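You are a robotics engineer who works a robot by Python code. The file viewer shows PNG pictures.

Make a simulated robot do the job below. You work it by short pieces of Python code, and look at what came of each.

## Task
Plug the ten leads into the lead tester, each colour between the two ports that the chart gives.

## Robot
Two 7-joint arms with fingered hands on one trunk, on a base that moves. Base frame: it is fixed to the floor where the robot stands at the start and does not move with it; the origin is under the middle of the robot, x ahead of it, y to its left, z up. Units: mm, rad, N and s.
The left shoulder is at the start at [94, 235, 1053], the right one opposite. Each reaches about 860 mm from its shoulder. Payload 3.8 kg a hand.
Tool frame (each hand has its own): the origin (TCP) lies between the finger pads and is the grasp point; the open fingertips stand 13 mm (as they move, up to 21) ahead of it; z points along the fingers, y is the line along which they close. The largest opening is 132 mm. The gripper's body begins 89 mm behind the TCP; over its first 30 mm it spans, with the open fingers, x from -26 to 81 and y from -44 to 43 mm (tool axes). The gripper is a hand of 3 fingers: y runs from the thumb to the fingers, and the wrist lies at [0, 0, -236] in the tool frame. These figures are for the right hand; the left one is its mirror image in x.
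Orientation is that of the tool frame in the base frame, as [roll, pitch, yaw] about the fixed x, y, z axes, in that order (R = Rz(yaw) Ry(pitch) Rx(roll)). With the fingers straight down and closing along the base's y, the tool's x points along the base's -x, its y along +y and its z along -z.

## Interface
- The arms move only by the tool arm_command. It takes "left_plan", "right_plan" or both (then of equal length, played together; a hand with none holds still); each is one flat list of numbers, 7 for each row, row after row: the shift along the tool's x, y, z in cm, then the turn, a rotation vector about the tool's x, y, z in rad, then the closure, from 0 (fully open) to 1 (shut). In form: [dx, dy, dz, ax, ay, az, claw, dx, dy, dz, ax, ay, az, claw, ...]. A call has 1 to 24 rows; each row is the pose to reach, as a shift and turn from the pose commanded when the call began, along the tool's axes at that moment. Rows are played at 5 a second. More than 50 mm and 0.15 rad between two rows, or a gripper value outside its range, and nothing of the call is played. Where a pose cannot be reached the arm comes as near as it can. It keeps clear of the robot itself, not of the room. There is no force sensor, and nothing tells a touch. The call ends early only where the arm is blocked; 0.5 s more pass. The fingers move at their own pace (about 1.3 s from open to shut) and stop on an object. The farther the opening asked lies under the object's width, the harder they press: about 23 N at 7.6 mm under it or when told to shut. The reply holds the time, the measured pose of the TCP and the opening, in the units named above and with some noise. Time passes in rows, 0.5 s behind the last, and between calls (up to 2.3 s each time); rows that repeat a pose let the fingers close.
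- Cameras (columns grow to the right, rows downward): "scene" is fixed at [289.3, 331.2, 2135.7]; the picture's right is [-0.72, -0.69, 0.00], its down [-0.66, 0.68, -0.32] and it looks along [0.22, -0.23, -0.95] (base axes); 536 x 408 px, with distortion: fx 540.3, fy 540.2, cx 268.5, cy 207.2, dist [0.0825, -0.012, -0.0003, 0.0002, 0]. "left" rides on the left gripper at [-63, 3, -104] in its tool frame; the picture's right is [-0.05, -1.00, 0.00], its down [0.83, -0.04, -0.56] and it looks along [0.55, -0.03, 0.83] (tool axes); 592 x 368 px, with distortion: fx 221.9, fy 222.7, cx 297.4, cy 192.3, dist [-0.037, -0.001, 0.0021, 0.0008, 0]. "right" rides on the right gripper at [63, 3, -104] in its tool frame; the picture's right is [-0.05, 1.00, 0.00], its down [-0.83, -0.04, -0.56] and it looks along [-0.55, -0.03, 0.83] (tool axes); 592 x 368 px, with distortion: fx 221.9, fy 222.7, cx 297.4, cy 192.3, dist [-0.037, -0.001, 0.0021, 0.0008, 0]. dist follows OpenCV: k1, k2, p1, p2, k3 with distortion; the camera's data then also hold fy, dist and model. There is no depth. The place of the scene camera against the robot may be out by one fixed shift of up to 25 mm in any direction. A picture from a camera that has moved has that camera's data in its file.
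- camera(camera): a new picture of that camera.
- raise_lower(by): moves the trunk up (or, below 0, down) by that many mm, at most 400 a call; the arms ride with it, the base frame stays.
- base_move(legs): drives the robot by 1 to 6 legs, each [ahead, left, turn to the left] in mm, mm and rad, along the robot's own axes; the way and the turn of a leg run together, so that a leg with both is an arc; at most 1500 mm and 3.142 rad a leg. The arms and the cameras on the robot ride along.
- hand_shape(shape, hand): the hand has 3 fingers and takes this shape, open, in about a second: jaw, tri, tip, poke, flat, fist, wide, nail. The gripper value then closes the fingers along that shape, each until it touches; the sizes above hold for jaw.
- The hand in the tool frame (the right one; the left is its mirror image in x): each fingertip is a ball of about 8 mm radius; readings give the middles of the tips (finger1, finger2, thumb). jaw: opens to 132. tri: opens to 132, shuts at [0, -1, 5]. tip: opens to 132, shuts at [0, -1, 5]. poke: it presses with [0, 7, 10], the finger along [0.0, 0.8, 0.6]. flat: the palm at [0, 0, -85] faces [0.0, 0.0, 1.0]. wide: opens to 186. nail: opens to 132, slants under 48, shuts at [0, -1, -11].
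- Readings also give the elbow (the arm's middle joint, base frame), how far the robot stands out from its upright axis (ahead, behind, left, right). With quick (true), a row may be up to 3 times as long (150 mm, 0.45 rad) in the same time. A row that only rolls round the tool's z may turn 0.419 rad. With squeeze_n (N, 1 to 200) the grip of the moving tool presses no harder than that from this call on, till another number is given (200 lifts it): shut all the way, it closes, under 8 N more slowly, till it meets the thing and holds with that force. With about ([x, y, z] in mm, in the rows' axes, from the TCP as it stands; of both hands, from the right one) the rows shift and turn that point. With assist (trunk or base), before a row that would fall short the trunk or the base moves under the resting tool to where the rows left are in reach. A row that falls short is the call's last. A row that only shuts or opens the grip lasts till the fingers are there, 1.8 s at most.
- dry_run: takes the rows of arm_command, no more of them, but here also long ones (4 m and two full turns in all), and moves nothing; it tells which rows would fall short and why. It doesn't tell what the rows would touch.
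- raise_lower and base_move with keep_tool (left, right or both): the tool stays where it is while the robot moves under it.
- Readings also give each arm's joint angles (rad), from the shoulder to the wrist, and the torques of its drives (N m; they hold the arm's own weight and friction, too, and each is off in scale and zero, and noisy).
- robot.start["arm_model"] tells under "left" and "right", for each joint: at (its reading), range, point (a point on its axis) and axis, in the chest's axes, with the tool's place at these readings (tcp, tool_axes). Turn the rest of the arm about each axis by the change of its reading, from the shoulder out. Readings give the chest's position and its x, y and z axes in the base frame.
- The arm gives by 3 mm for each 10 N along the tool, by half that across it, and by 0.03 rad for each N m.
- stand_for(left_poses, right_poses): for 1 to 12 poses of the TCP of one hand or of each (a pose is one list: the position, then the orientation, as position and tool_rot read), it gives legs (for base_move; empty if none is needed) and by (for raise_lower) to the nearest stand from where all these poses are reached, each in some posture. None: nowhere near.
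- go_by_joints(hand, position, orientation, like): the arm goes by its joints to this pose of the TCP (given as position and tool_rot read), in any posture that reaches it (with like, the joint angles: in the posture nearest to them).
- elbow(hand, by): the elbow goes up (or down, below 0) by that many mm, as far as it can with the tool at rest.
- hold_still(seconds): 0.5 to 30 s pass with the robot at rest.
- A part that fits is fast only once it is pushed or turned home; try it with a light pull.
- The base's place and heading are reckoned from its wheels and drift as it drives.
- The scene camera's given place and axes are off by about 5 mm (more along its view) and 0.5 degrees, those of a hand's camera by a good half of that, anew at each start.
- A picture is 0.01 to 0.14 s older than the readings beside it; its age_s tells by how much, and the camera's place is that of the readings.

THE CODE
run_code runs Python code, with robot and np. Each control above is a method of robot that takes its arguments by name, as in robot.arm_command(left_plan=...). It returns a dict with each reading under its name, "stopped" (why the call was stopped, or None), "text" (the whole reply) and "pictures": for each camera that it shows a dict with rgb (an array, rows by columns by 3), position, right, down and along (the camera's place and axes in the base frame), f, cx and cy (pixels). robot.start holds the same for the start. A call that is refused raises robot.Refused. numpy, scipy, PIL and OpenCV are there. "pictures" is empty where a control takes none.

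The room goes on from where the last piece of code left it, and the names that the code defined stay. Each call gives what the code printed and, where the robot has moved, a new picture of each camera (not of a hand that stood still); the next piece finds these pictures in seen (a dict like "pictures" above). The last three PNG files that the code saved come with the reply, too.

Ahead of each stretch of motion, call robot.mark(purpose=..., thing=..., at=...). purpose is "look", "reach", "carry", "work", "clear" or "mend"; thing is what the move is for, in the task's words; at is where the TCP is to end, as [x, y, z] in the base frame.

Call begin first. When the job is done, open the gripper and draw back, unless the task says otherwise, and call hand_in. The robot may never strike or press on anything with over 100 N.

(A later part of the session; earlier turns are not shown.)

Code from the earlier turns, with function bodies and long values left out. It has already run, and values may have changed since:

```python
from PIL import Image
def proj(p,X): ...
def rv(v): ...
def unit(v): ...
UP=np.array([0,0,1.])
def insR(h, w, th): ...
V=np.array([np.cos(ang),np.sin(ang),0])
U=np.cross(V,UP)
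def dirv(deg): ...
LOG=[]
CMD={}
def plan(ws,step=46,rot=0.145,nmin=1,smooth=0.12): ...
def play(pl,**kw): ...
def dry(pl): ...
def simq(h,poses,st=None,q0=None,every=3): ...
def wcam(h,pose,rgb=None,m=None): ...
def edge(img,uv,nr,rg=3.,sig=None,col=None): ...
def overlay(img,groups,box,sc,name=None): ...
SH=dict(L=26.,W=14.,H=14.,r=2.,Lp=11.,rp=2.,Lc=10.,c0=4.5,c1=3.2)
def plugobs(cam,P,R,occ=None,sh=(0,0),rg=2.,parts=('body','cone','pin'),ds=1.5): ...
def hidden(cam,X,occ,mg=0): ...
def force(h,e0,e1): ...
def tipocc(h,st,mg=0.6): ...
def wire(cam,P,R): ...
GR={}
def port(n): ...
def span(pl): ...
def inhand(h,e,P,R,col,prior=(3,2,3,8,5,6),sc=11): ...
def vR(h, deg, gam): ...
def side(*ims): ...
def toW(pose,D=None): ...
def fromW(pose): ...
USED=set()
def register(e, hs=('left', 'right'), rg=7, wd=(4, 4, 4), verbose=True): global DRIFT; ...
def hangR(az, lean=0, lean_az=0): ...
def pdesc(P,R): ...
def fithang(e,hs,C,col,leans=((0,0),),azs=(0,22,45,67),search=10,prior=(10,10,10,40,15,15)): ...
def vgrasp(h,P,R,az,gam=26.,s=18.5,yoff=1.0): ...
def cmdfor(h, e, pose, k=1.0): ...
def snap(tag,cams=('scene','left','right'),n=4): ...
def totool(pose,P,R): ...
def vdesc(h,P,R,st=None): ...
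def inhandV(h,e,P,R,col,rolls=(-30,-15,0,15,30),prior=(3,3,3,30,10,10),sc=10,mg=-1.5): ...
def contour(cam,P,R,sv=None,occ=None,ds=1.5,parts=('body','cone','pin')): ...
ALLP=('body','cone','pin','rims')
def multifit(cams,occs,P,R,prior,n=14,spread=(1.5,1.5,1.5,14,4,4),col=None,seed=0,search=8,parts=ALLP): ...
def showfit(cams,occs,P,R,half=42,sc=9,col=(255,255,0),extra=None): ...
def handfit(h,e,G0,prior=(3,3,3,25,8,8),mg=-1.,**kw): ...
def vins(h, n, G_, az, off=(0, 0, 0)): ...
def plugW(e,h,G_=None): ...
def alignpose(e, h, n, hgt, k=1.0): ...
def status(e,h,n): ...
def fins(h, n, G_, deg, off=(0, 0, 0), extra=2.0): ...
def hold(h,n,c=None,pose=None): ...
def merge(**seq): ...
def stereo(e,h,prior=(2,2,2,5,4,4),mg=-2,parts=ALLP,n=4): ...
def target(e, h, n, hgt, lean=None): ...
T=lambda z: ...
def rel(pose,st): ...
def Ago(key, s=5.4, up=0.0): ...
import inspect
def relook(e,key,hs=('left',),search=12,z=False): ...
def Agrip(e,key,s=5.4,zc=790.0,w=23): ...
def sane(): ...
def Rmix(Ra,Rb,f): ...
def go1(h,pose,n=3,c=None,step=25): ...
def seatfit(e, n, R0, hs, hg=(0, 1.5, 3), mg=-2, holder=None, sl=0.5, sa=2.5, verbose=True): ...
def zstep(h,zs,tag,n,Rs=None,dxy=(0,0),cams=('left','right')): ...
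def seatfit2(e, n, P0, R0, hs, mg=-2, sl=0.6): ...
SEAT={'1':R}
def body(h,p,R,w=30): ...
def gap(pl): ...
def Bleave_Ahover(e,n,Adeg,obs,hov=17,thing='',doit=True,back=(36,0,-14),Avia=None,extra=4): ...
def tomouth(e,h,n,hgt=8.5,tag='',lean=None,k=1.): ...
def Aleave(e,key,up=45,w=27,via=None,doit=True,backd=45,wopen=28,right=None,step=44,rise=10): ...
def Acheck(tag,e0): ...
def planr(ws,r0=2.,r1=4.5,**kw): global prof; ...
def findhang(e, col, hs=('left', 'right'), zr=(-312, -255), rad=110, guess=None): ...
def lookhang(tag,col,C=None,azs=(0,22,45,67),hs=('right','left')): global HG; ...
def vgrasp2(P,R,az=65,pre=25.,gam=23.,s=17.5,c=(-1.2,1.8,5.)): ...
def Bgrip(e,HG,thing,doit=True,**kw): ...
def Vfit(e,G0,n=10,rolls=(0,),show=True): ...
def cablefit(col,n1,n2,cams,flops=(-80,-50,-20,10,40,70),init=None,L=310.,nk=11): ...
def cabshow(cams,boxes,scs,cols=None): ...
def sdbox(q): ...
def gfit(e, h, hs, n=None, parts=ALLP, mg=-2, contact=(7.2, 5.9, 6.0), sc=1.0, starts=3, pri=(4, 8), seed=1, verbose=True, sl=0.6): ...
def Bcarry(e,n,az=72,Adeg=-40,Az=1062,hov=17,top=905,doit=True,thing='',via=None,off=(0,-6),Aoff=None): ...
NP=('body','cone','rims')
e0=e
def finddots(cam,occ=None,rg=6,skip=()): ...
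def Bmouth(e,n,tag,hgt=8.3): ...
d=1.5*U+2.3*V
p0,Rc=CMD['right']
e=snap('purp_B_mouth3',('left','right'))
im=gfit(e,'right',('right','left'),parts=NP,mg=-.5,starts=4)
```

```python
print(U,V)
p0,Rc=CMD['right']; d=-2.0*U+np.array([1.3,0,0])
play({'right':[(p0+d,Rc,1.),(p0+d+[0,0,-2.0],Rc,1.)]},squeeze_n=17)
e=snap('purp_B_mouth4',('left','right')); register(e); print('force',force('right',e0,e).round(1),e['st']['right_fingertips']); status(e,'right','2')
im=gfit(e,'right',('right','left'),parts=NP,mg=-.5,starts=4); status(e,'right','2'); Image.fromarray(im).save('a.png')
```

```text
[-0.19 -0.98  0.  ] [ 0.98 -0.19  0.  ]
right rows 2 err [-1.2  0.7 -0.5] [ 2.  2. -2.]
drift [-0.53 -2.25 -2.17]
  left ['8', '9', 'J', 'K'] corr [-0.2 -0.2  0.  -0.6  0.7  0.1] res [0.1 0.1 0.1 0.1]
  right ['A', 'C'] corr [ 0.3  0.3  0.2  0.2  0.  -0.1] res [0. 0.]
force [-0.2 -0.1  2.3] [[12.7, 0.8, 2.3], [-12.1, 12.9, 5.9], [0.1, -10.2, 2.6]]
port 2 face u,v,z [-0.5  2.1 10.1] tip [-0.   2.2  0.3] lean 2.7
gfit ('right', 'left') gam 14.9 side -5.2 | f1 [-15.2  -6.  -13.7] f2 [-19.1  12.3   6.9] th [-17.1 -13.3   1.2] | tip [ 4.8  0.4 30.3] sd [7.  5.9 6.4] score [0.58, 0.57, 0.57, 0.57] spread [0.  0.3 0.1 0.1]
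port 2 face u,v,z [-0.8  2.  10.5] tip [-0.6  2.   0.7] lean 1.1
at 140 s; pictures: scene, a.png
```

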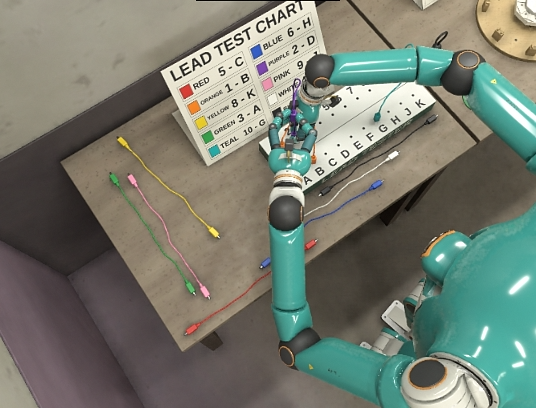

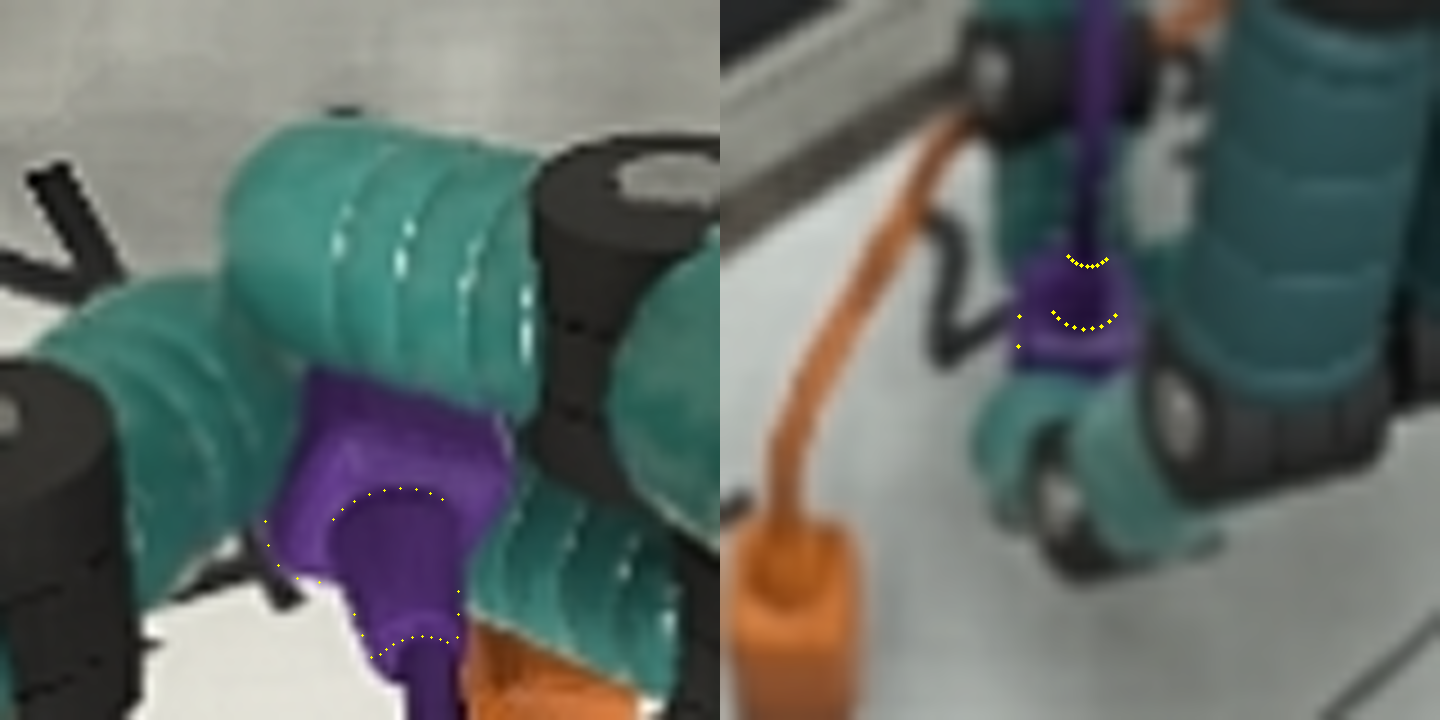

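```python
p0,Rc=CMD['right']; d=0.4*U-1.7*V
play({'right':[(p0+d+[0,0,.3],Rc,1.),(p0+d+[0,0,-1.0],Rc,1.),(p0+d+[0,0,-3.5],Rc,1.)]})
e=snap('purp_B_mouth5',('left','right')); register(e); print('force',force('right',e0,e).round(1),e['st']['right_fingertips']); status(e,'right','2')
im=gfit(e,'right',('right','left'),parts=NP,mg=-.5,starts=4); status(e,'right','2'); Image.fromarray(im).save('a.png')
```

```text
right rows 3 err [-1.3  0.6  2. ] [ 3.  1. -3.]
drift [-0.72 -2.68 -2.2 ]
  left ['8', '9', 'J', 'K'] corr [-0.  -0.1 -0.  -0.3  0.4  0.3] res [0.1 0.1 0.1 0.1]
  right ['A', 'C'] corr [ 0.   0.1  0.1 -0.1  0.1 -0.4] res [0. 0.]
force [1.8 0.5 4.6] [[11.9, -0.9, 0.4], [-12.1, 12.9, 5.9], [0.0, -8.6, 3.1]]
port 2 face u,v,z [-0.7  0.8  9.9] tip [-0.6  0.9  0.1] lean 1.1
gfit ('right', 'left') gam 13.7 side -6.8 | f1 [-17.1  -8.5 -12.9] f2 [-19.1  11.7   6.6] th [-16.4 -12.3   1. ] | tip [ 3.9  0.3 30.4] sd [7.1 5.3 5.4] score [0.53, 0.53, 0.53, 0.51] spread [0.  0.  0.1 4.2]
port 2 face u,v,z [-1.4  1.  10. ] tip [-1.3  1.3  0.2] lean 2.2
at 141 s; pictures: scene, a.png
```

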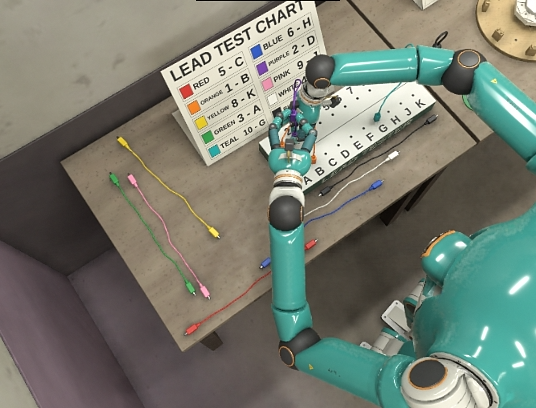

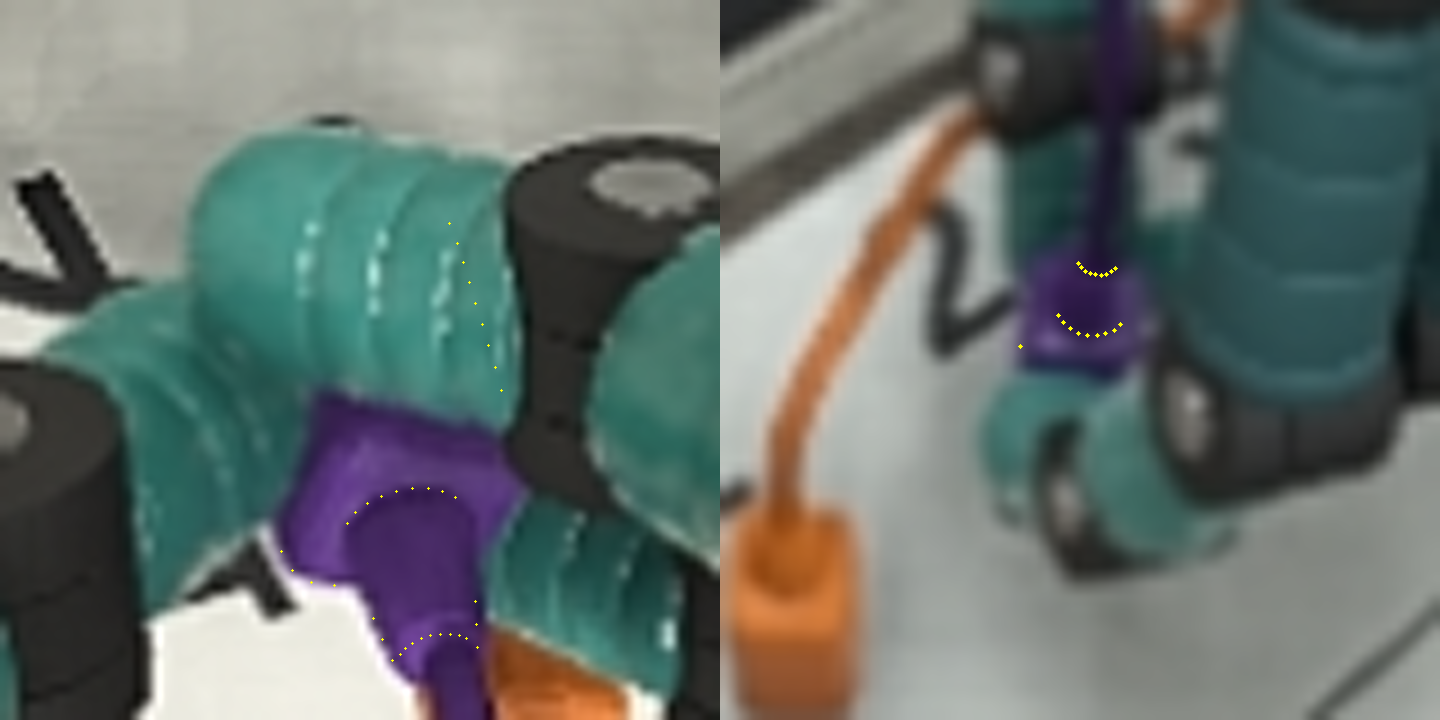

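```python
p0,Rc=CMD['right']; d=2.2*U-1.5*V
play({'right':[(p0+d*.3+[0,0,1.2],Rc,1.),(p0+d+[0,0,1.2],Rc,1.),(p0+d+[0,0,-1.0],Rc,1.)]})
e=snap('purp_B_mouth6',('left','right')); register(e); print('force',force('right',e0,e).round(1),e['st']['right_fingertips']); status(e,'right','2')
im=gfit(e,'right',('right','left'),parts=NP,mg=1,starts=4); status(e,'right','2'); Image.fromarray(im).save('a.png')
```

```text
right rows 3 err [-0.3  1.1  3.7] [ 5. -1. -2.]
drift [-0.79 -1.98 -1.58]
  left ['8', '9', 'J', 'K'] corr [-0.1 -0.3  0.1 -1.1  0.3  0.2] res [0.1 0.1 0.1 0. ]
  right ['3', 'C'] corr [ 0.1  0.4 -1.1  0.3 -0.8  0. ] res [0.1 0.1]
force [3.  1.4 5.3] [[11.9, -0.9, 0.4], [-12.1, 12.9, 5.9], [0.0, -8.6, 3.1]]
port 2 face u,v,z [-0.3 -0.6  9.7] tip [-0.2 -0.2 -0.1] lean 2.3
gfit ('right', 'left') gam 10.2 side -6.5 | f1 [-17.8  -9.3 -12.8] f2 [-18.2  11.1   6.7] th [-16.4 -13.    1.1] | tip [ 2.2  1.1 30.6] sd [7.4 4.7 6.1] score [0.55, 0.55, 0.54, 0.53] spread [0.  0.2 0.4 1.2]
port 2 face u,v,z [-1.6 -1.1 10. ] tip [-2.2 -0.6  0.2] lean 4.3
at 141 s; pictures: scene, a.png
```

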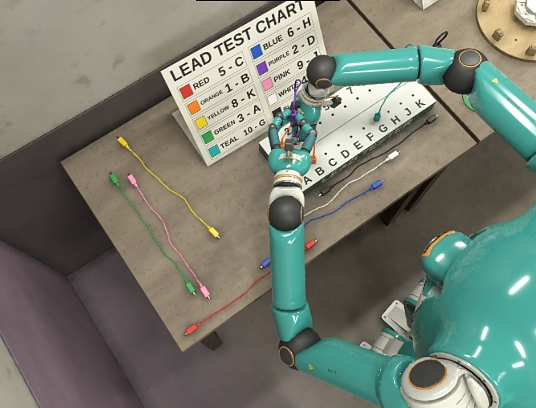

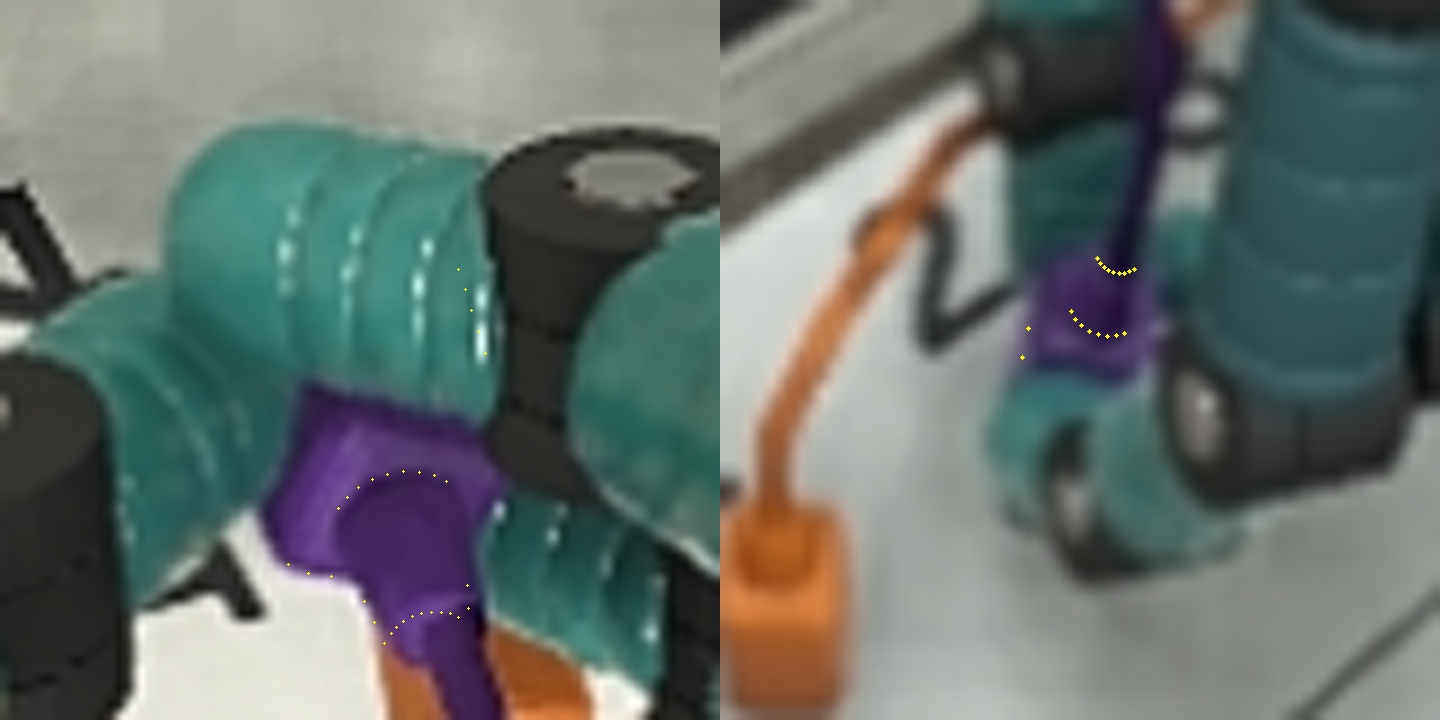

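```python
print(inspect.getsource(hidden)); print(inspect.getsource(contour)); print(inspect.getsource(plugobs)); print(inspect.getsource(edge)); print(SH)
print([ (x['tag'],x['st']['right_fingertips']) for x in LOG if x['tag'] in('teal_gripV','teal_hover10','teal_in10b')])
def standing(ns):
    o=[]
    for n in ns: o+=[(port(n)+[0,0,z],9.) for z in (5,14,23)]+[(port(n)+[0,0,z],4.) for z in (32,38,44,50,56)]
    return o
pw,Rw=e['W']['right']; occ=[(pw+[0,0,4]+Rw@c,r) for c,r in tipocc('right',e['st'])]+standing(USED)+[(port('2')+[0,0,z],9.) for z in (22,30)]
for el in (25,32,40,46):
    row=''
    for az in range(70,200,5):
        d=dirv(az)*np.cos(np.radians(el))+UP*np.sin(np.radians(el)); cam=dict(position=port('2')+350*d)
        row+='#' if hidden(cam,np.array([port('2')+[0,0,5],port('2')]),occ,1).any() else '.'
    print(el,row)
```

```text
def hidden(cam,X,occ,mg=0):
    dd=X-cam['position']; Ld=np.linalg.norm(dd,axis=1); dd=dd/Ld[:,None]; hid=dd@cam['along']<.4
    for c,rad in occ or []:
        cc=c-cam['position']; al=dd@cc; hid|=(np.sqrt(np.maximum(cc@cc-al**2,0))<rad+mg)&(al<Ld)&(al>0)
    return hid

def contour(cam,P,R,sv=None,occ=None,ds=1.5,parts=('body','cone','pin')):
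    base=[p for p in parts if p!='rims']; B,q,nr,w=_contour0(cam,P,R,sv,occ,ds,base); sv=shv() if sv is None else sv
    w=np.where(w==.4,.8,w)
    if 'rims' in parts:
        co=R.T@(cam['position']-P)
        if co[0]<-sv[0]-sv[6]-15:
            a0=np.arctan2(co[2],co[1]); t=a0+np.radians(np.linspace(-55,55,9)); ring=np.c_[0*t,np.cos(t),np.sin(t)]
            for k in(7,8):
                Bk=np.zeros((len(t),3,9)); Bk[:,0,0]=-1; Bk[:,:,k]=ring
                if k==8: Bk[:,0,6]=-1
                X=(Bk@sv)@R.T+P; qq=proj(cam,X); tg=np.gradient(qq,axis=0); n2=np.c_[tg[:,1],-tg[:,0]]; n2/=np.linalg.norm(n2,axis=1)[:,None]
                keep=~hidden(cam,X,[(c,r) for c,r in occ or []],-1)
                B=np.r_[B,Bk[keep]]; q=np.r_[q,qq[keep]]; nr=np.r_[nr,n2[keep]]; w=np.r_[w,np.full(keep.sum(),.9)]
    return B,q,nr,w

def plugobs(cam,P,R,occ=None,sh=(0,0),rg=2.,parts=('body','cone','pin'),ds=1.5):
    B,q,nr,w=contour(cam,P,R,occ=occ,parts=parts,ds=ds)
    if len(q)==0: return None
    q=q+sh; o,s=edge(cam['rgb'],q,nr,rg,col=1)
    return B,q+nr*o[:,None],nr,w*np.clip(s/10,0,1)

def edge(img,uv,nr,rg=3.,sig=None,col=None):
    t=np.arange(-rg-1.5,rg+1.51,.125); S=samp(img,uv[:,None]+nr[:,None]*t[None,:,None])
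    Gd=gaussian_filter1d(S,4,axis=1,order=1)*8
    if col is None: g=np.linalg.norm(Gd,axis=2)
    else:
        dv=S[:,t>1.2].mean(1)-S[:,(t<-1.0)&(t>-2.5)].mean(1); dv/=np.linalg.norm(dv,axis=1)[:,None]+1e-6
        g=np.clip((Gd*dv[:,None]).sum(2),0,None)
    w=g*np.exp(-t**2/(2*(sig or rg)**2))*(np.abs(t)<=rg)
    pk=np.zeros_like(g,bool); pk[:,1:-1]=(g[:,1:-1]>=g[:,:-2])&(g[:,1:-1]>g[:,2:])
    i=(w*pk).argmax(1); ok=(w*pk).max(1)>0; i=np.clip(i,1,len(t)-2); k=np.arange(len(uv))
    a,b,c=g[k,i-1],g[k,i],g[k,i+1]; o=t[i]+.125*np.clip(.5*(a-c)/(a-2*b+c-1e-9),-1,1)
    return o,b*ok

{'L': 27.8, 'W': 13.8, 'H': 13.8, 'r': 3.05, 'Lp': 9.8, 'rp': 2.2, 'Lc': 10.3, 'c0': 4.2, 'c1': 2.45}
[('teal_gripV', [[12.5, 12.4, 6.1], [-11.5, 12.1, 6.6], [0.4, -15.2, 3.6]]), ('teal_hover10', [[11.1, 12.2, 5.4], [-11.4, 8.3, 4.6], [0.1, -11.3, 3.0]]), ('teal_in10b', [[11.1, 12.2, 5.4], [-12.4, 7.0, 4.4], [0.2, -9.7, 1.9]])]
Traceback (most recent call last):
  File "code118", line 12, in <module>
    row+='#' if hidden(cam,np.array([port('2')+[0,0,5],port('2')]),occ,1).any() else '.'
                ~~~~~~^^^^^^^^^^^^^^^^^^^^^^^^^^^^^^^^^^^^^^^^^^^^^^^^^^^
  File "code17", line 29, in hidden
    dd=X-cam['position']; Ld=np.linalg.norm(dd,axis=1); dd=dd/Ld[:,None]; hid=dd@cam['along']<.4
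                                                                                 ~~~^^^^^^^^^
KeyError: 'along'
at 141 s; pictures: none, as the robot has not moved
```

```python
for el in (25,32,40,46):
    row=''
    for az in range(70,200,5):
        d=dirv(az)*np.cos(np.radians(el))+UP*np.sin(np.radians(el)); cam=dict(position=port('2')+350*d,along=-d)
        row+='#' if hidden(cam,np.array([port('2')+[0,0,5],port('2')]),occ,1).any() else '.'
    print(el,row)
print('   '+''.join(str(az//10%10) if az%10==0 else ' ' for az in range(70,200,5)))
def Aview(n,az=115,dist=175,z=985,tilt=0,yaw=0):
    return port(n)*[1,1,0]+dist*dirv(az)+[0,0,z],insR('left',dirv(az-180+yaw),np.radians(tilt))
for kw in (dict(),dict(dist=150,z=960,tilt=-3),dict(dist=190,z=900,tilt=12)):
    ps=Aview('2',**kw); c=wcam('left',ps); d=c['position']-port('2')
    print(kw,'px',proj(c,port('2')).round(),'dist %.0f el %.0f'%(np.linalg.norm(d),np.degrees(np.arcsin(d[2]/np.linalg.norm(d)))),'span %.0f'%np.linalg.norm(ps[0]+[0,0,21]-port('2')-[0,0,50]))
    simq('left',plan({'left':[ps]})['left'],every=30)
```

```text
25 ..#####...............#...
32 ..#####...............#...
40 ...###....................
46 ...###..#####.#####.......
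   7 8 9 0 1 2 3 4 5 6 7 8 9 
{} px [[291. 209.]] dist 353 el 38 span 216
   left 0 [ 0.93  0.41 -0.34  1.81  1.   -0.77  1.36] 0.000 [-288. -359.  933.]
   left 5 [ 0.87  0.52 -0.18  1.31  2.05 -1.13  0.27] 0.000 [-323. -383.  936.]
{'dist': 150, 'z': 960, 'tilt': -3} px [[291. 214.]] dist 317 el 36 span 181
   left 0 [ 0.93  0.41 -0.35  1.8   0.99 -0.76  1.35] 0.000 [-286. -359.  932.]
   left 5 [ 0.87  0.44 -0.19  1.21  2.07 -1.13  0.15] 0.000 [-298. -376.  925.]
{'dist': 190, 'z': 900, 'tilt': 12} px [[295. 125.]] dist 316 el 29 span 194
   left 0 [ 0.93  0.41 -0.35  1.81  0.97 -0.78  1.37] 0.000 [-287. -359.  932.]
   left 6 [ 0.85  0.57 -0.29  1.23  1.96 -1.14  0.22] 0.000 [-334. -391.  939.]
at 141 s; pictures: none, as the robot has not moved
```

```python
ps=fromW(Aview('2',az=120,dist=185,z=922,tilt=9,yaw=14)); c=wcam('left',toW(ps)); print(proj(c,port('2')))
ra=plan({'left':[ps]},step=36)['left']; p0,Rc=CMD['right']
pl=merge(left=hold('left',1)+ra,right=[(p0+[0,0,7.],Rc,1.)])
print(gap(pl),span(pl))
robot.mark(purpose='mend',thing='purple plug at port 2',at=[float(x) for x in ps[0]])
if dry(pl): play(pl)
e=snap('purp_B_view',('left','right')); register(e); print('force',force('right',e0,e).round(1),e['st']['right_fingertips']); status(e,'right','2')
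q=proj(e['cam']['left'],port('2'))[0].round().astype(int)
Image.fromarray(side(overlay(e['left']['rgb'],[(contour(e['cam']['left'],*plugW(e,'right'),ds=2.5)[1],(255,255,0)),(proj(e['cam']['left'],port('2')),(255,0,0))],(q[0]-28,q[1]-48,q[0]+28,q[1]+12),14),overlay(e['right']['rgb'],[(wire(e['cam']['right'],*plugW(e,'right')),(255,255,0)),(proj(e['cam']['right'],port('2')),(255,0,0))],(275,130,340,215),10))).save('a.png')
```

```text
[[325.4  152.38]]
[ 43.  46.  57.  72.  88.  98. 111. 122. 126.] [205. 201. 189. 177. 171. 171. 176. 183. 185.]
dry 9 rows: every row is in reach
left rows 9 err [0.9 0.1 1.6] [2. 2. 0.]
right rows 9 err [-0.5  0.3 -1.7] [-1.  1. -4.]
drift [-1.8  -2.02 -2.11]
  left ['2', '3', '6', '7', '8', '9', 'D', 'E', 'F', 'K'] corr [-0.1  0.2 -0.3 -1.2  0.1 -0.3] res [0.4 0.2 0.1 0.1 0.2 0.2 0.  0.1 0.1 0. ]
  right ['3', 'C'] corr [ 0.1 -0.2 -0.8  0.1 -0.3 -0.2] res [0. 0.]
force [-0.5 -0.8  0.3] [[11.6, -0.5, 2.3], [-12.3, 13.4, 7.4], [-1.0, -9.7, 3.3]]
port 2 face u,v,z [-0.1 -2.2 12.2] tip [-0.6 -1.7  2.4] lean 4.0
at 144 s; pictures: scene, left, a.png
```

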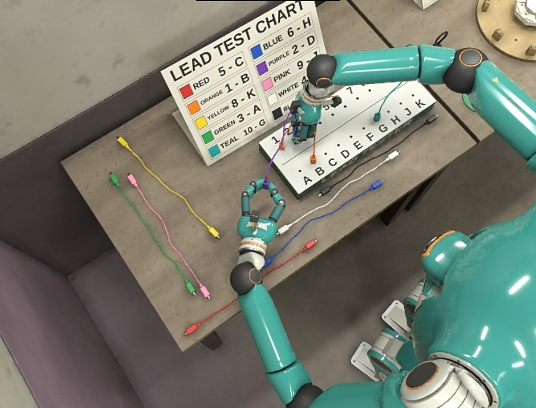

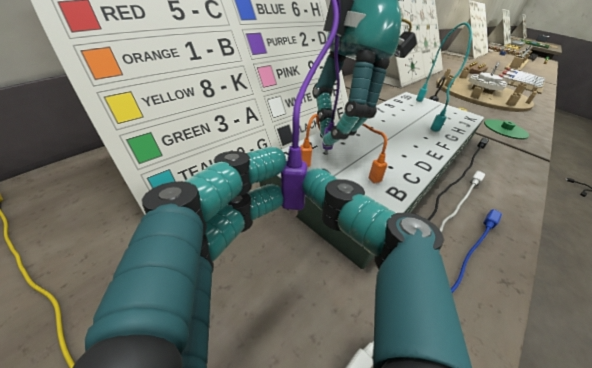

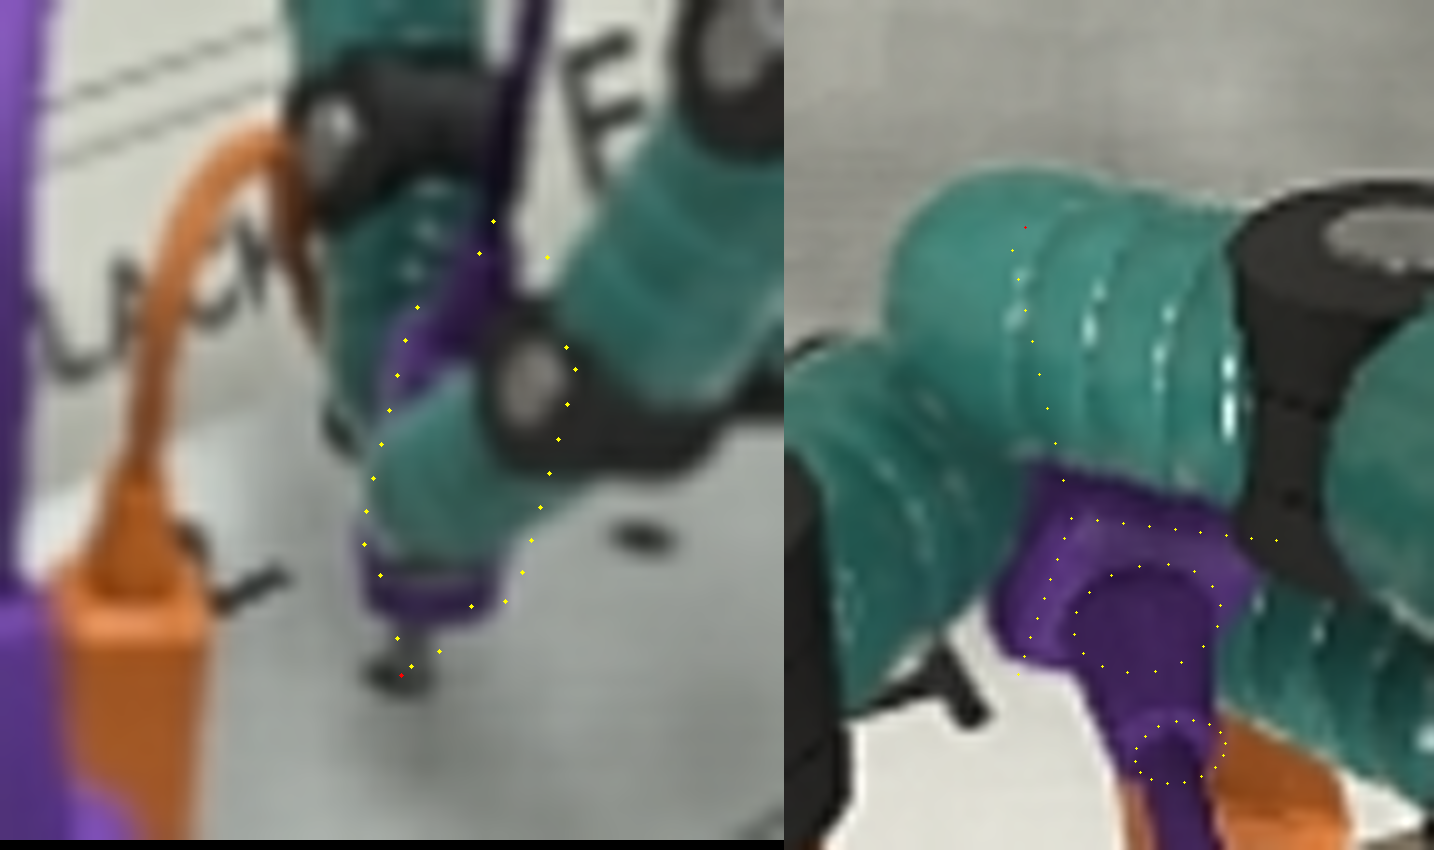

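```python
im=gfit(e,'right',('right','left'),parts=NP,mg=1,starts=10,sc=1.5,pri=(5,12)); status(e,'right','2')
def Bshow(e,n):
    q=proj(e['cam']['left'],port(n))[0].round().astype(int); P,R=plugW(e,'right')
    x0=int(np.clip(q[0]-28,0,536)); y0=int(np.clip(q[1]-48,0,308))
    Image.fromarray(side(overlay(e['left']['rgb'],[(contour(e['cam']['left'],P,R,ds=2.5)[1],(255,255,0)),(proj(e['cam']['left'],port(n)),(255,0,0))],(x0,y0,x0+56,y0+60),14),overlay(e['right']['rgb'],[(contour(e['cam']['right'],P,R,ds=2.5,parts=ALLP)[1],(255,255,0)),(proj(e['cam']['right'],port(n)),(255,0,0))],(275,130,340,215),10))).save('a.png')
Bshow(e,'2')
```

```text
gfit ('right', 'left') gam 7.5 side -5.3 | f1 [-17.8 -10.8 -11.9] f2 [-17.1  12.4   4. ] th [-17.6 -13.6   3.5] | tip [-0.1  1.5 32. ] sd [7.6 5.5 6.7] score [0.65, 0.65, 0.65, 0.65, 0.63, 0.6, 0.6, 0.6, 0.59, 0.5] spread [0.  0.4 0.4 0.5 0.6 3.1 2.8 1.5 2.8 1.8]
port 2 face u,v,z [-2.1 -1.8 11.4] tip [-3.1 -1.4  1.7] lean 6.4
at 144 s; pictures: a.png
```

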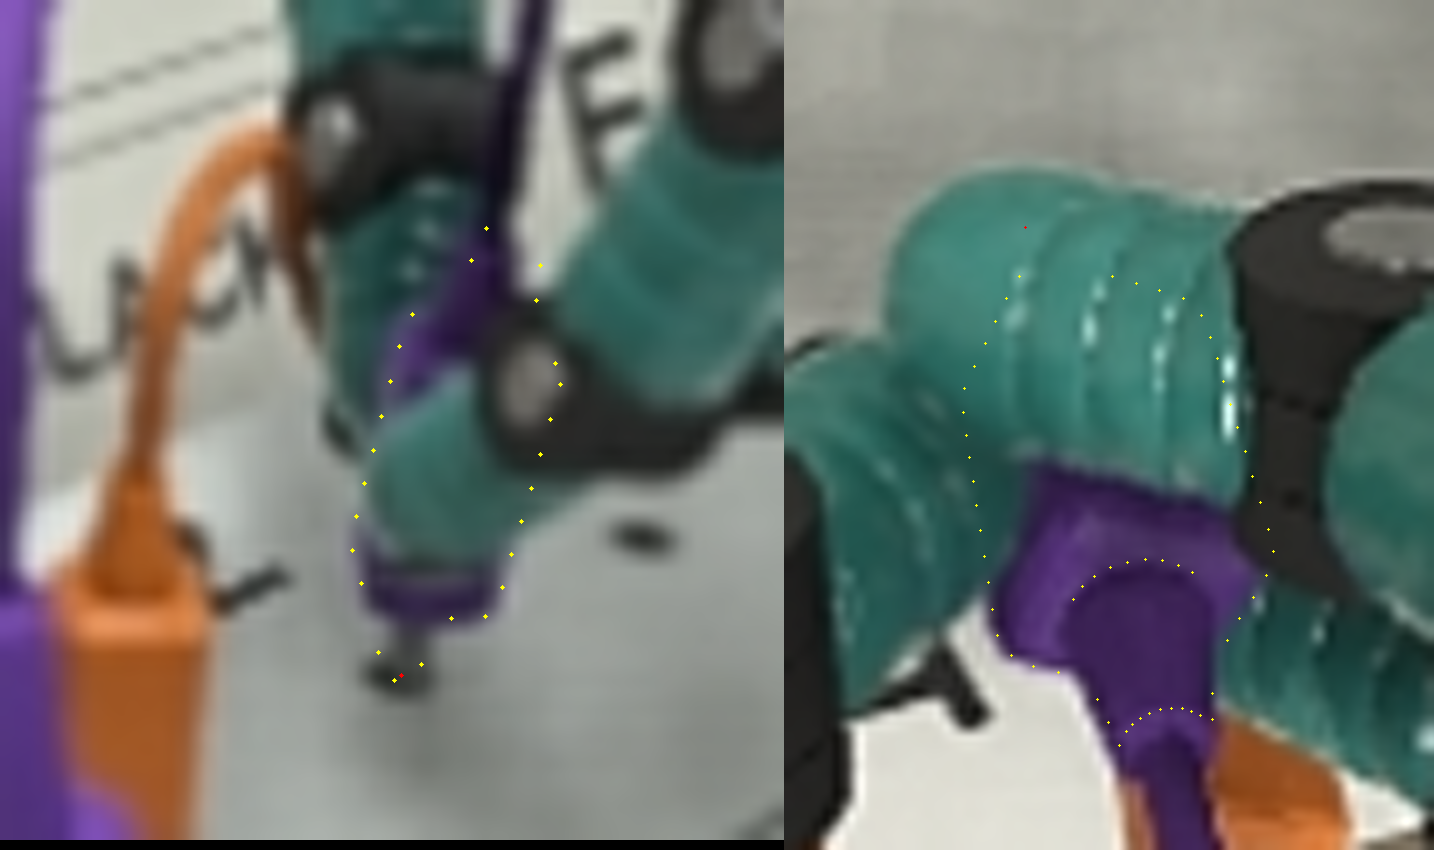

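```python
P,R=plugW(e,'right'); c=P-20*R[:,0]; tip=P+9.8*R[:,0]+.55*U-.8*V-.2*UP; a=unit(tip-c); R=rv(np.cross(R[:,0],a))@R; GR['right']=totool(e['W']['right'],tip-9.8*a,R); status(e,'right','2')
t1=alignpose(e,'right','2',15); t=alignpose(e,'right','2',12.7)
play({'right':[(t1[0],t1[1],1.),(t[0],t[1],1.)]})
e=snap('purp_B_view2',('left','right'),n=8); register(e); print('force',force('right',e0,e).round(1),e['st']['right_fingertips']); status(e,'right','2')
Gk=GR['right']; im=gfit(e,'right',('right','left'),parts=ALLP,mg=1,starts=6,sc=1.5,pri=(3,6)); status(e,'right','2'); Bshow(e,'2')
```

```text
port 2 face u,v,z [-1.7 -2.3 11.3] tip [-2.5 -2.2  1.5] lean 4.9
right rows 2 err [-1.2  0.6 -1.1] [-0.  1.  0.]
drift [-1.48 -2.18 -2.81]
  left ['2', '3', '4', '6', '7', '8', '9', 'D', 'E', 'F', 'K'] corr [-0.2  0.1  0.4 -1.1 -0.5 -1.2] res [0.  0.  0.1 0.1 0.  0.1 0.2 0.  0.  0.2 0.1]
  right ['3', 'A', 'C'] corr [ 0.2 -0.1  0.4  0.2  0.1  0.6] res [0. 0. 0.]
force [-0.6 -0.3  0. ] [[11.6, -0.5, 2.3], [-12.3, 13.4, 7.4], [-1.0, -9.7, 3.3]]
port 2 face u,v,z [ 0.4  0.6 13.1] tip [0.4 0.6 3.3] lean 0.2
gfit ('right', 'left') gam 8.7 side -3.5 | f1 [-17.9 -10.9 -11.9] f2 [-17.3  12.4   3.8] th [-18.2 -13.6   3.4] | tip [ 0.5  2.3 32.2] sd [7.6 5.5 6.7] score [0.64, 0.64, 0.64, 0.64, 0.63, 0.63] spread [0.  0.  0.  0.  0.  0.1]
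port 2 face u,v,z [ 0.1  0.5 13. ] tip [0.1 0.4 3.2] lean 0.5
at 145 s; pictures: scene, right, a.png
```

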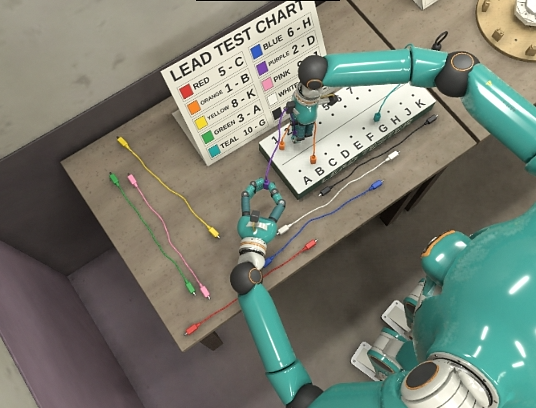

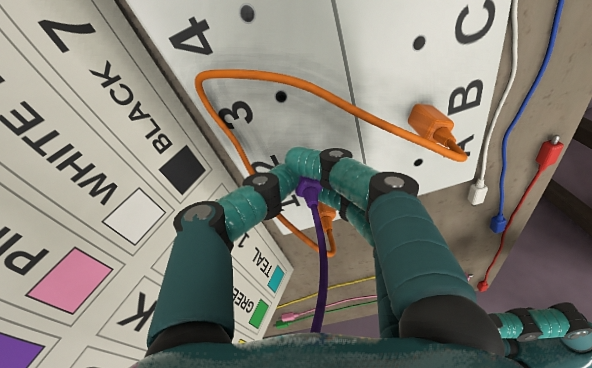

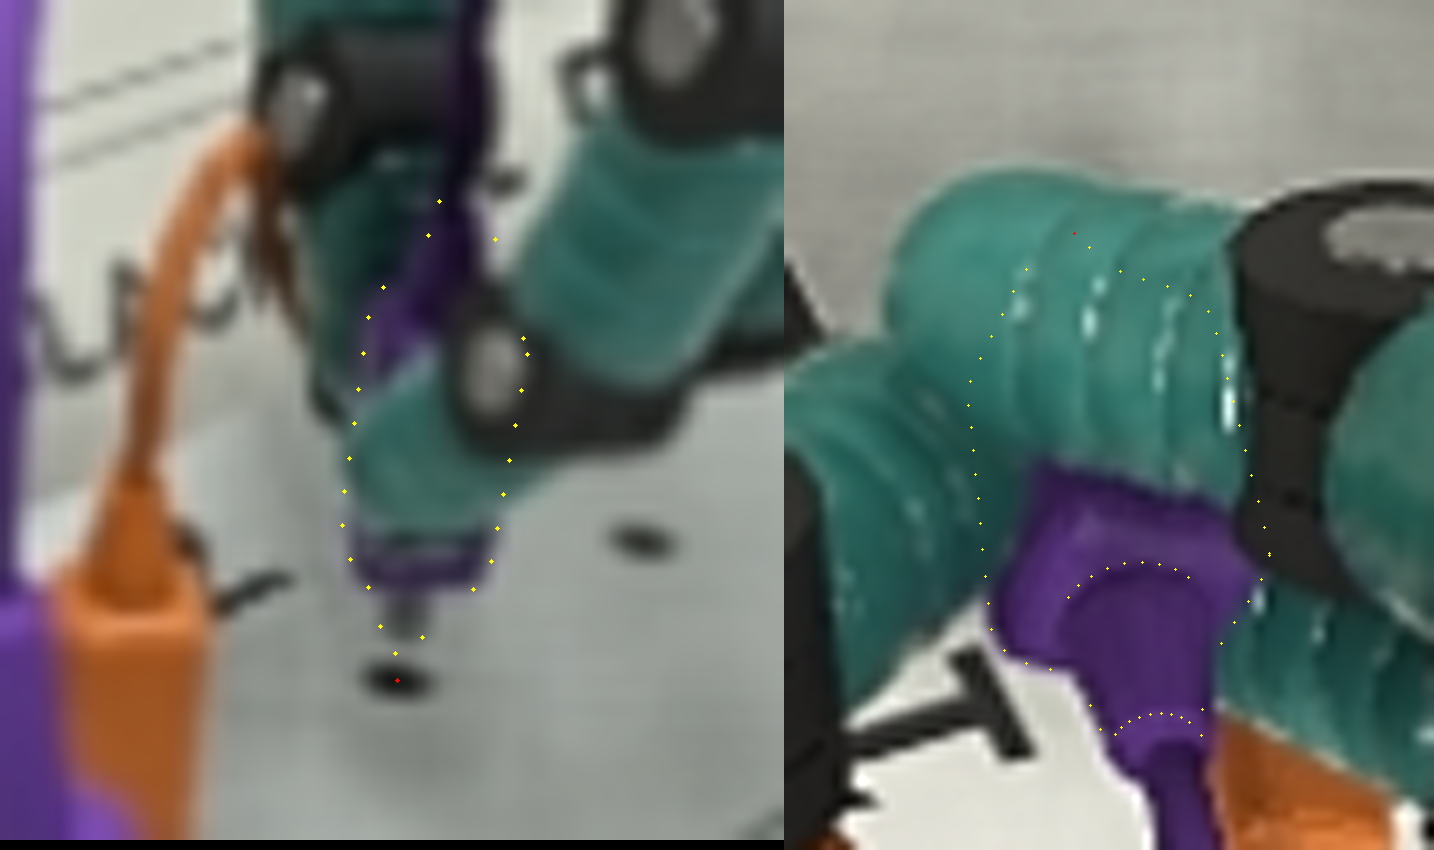

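```python
z=CMD['right'][0][2]
robot.mark(purpose='carry',thing='purple plug into port 2',at=[float(x) for x in CMD['right'][0]-[0,0,13]])
e=zstep('right',[z-3.5,z-7],'purp_B_in','2'); print(e['st']['right_fingertips'])
im=gfit(e,'right',('right','left'),parts=NP,mg=1,starts=4,sc=1.5,pri=(3,6)); status(e,'right','2'); Bshow(e,'2')
```

```text
right rows 2 err [-1.5  1.   1.5] [1. 1. 0.]
purp_B_in cmd z 858.8 z 859.3 force [0.3 0.7 1.3] w 2.0
port 2 face u,v,z [-0.7 -0.5  7.4] tip [-0.8 -0.6 -2.4] lean 0.6
[[11.6, -0.5, 2.3], [-12.3, 13.4, 7.4], [-0.4, -9.3, 3.1]]
gfit ('right', 'left') gam 9.4 side 0.6 | f1 [-17.9 -11.6 -11.7] f2 [-16.6  11.8   3.8] th [-19.2 -14.    2.9] | tip [ 0.6  4.9 32.1] sd [8.  4.9 7.1] score [0.61, 0.61, 0.59, 0.55] spread [0.  0.2 0.6 2.7]
port 2 face u,v,z [-1.2 -2.3  7.6] tip [-1.4 -3.1 -2.2] lean 4.7
at 145 s; pictures: scene, right, a.png
```

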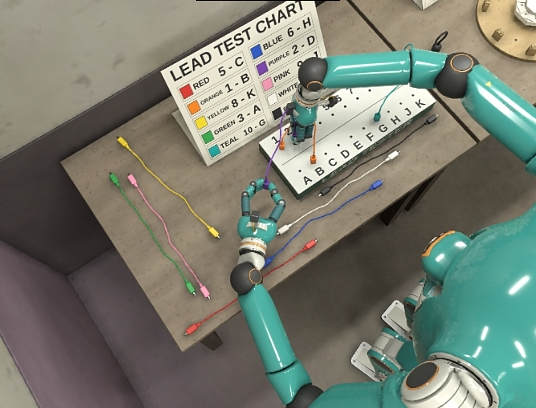

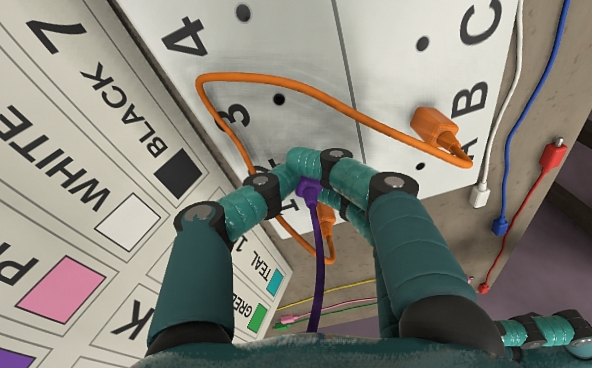

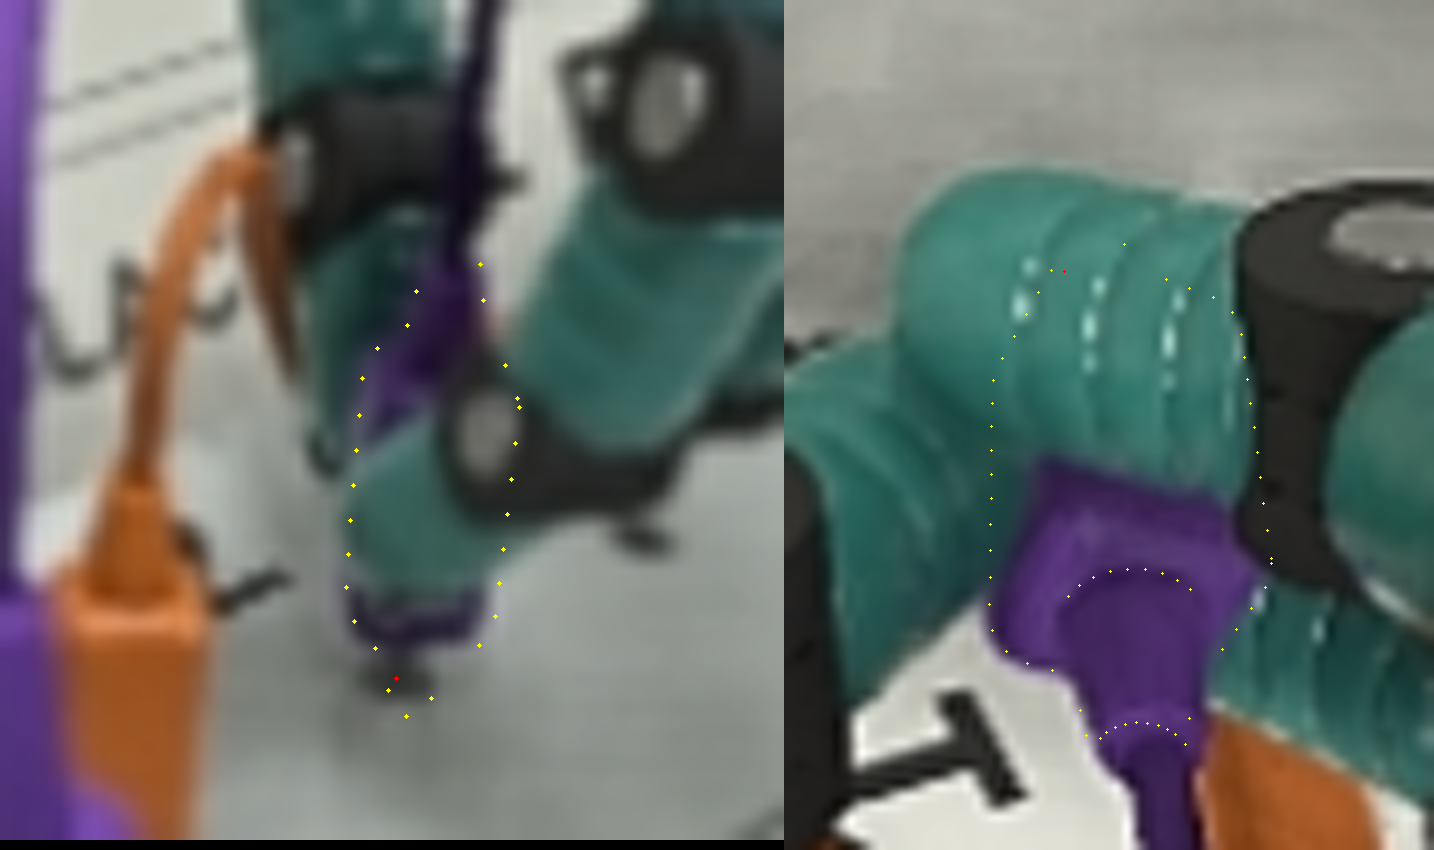

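```python
x=[x for x in LOG if x['tag']=='purp_B_view2'][0]; GR['right']=Gk; gfit(x,'right',('right','left'),parts=ALLP,mg=1,starts=2,sc=1.5,pri=(3,6)); Rseat=plugW(e,'right')[1]
def press(h,e,n,tag,depth,dxy=(0,0),sq=None,rate=3.2):
    p0,Rc=CMD[h]; k=int(np.ceil(depth/rate)); d=dxy[0]*U+dxy[1]*V
    robot.mark(purpose='work',thing='plug in port '+n,at=[float(x) for x in p0-[0,0,depth-7]])
    play({h:[(p0+d*min(1,(i+1)/2)-[0,0,depth*(i+1)/k],Rc,1.) for i in range(k)]},**({'squeeze_n':sq} if sq else {}))
    e=snap(tag,('left','right')); register(e,verbose=False)
    print(tag,'cmd z %.1f z %.1f'%(CMD[h][0][2],e['W'][h][0][2]),'force',force(h,e0,e).round(1),e['st'][h+'_fingertips']); status(e,h,n); return e
e=press('right',e,'2','purp_B_press',14,(.6,.5),sq=21)
P,R,im=seatfit(e,'2',Rseat,('right','left'),hg=(0,2,4,6),mg=0); GR['right']=totool(e['W']['right'],P,R); Bshow(e,'2')
```

```text
gfit ('right', 'left') gam 8.7 side -3.5 | f1 [-17.9 -10.9 -11.9] f2 [-17.3  12.4   3.8] th [-18.2 -13.6   3.5] | tip [ 0.5  2.3 32.2] sd [7.6 5.5 6.7] score [0.64, 0.63] spread [0. 0.]
right rows 5 err [-1.4  1.8  5.7] [ 5. -5.  1.]
purp_B_press cmd z 844.8 z 851.0 force [-0.4  0.6  9.6] [[12.2, -2.5, 0.5], [-12.4, 14.2, 6.7], [-0.4, -8.2, 2.8]]
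port 2 face u,v,z [-1.1  0.8 -0.9] tip [ -1.2   0.7 -10.7] lean 0.8
seat 2 ('right', 'left') height 0.3 +-0.3 others [np.float64(3.8), np.float64(0.4), np.float64(0.4)] play [-0.   0.2] lean [-1.4  1.8] roll 1.3
at 147 s; pictures: scene, right, a.png
```

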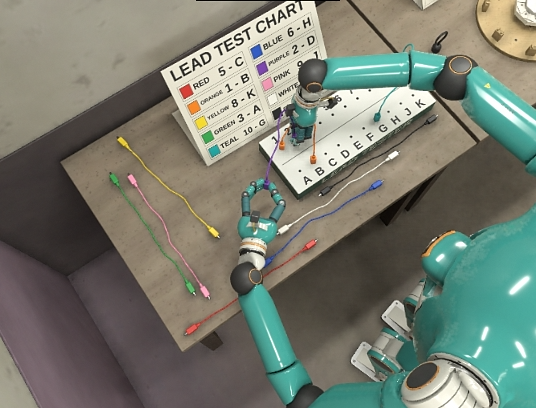

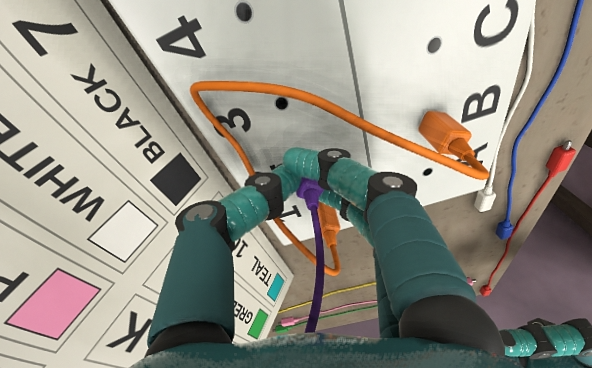

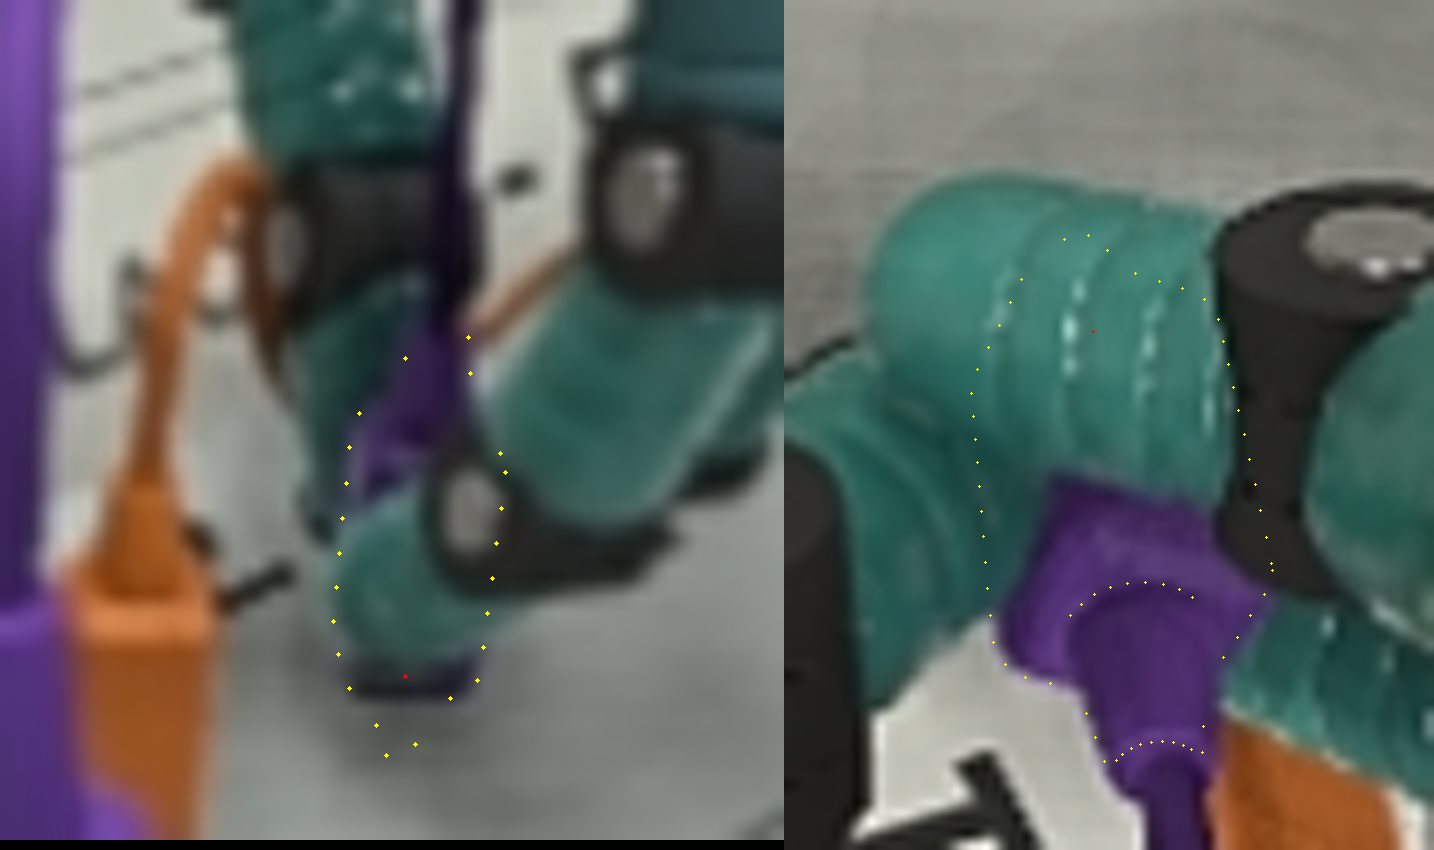

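```python
def pull(h,e,n,tag,Rs,extra=1.5,up=3.5,mg=None):
    zc=CMD[h][0][2]; zp=e['W'][h][0][2]; o='left' if h=='right' else 'right'
    e=zstep(h,[zc-extra,zc+4,zp+up],tag,n,cams=('scene','left','right'))
    P,R,im=seatfit(e,n,Rs,(h,o),hg=(0,2),sa=4,mg=(0 if h=='right' else -2) if mg is None else mg); SEAT[n]=R; Image.fromarray(im).save('a.png'); return e
e=pull('right',e,'2','purp_B_pull',R)
```

```text
right rows 3 err [-1.2  2.1 -2.7] [2. 2. 2.]
purp_B_pull cmd z 854.5 z 852.3 force [ 0.6  2.1 -2. ] w 1.3
port 2 face u,v,z [ 0.8 -0.5  1.6] tip [ 1.2 -0.8 -8.2] lean 2.8
seat 2 ('right', 'left') height 0.2 +-0.3 others [np.float64(0.2)] play [ 0.1 -0.1] lean [-0.7  0.5] roll 2.3
at 148 s; pictures: scene, a.png
```

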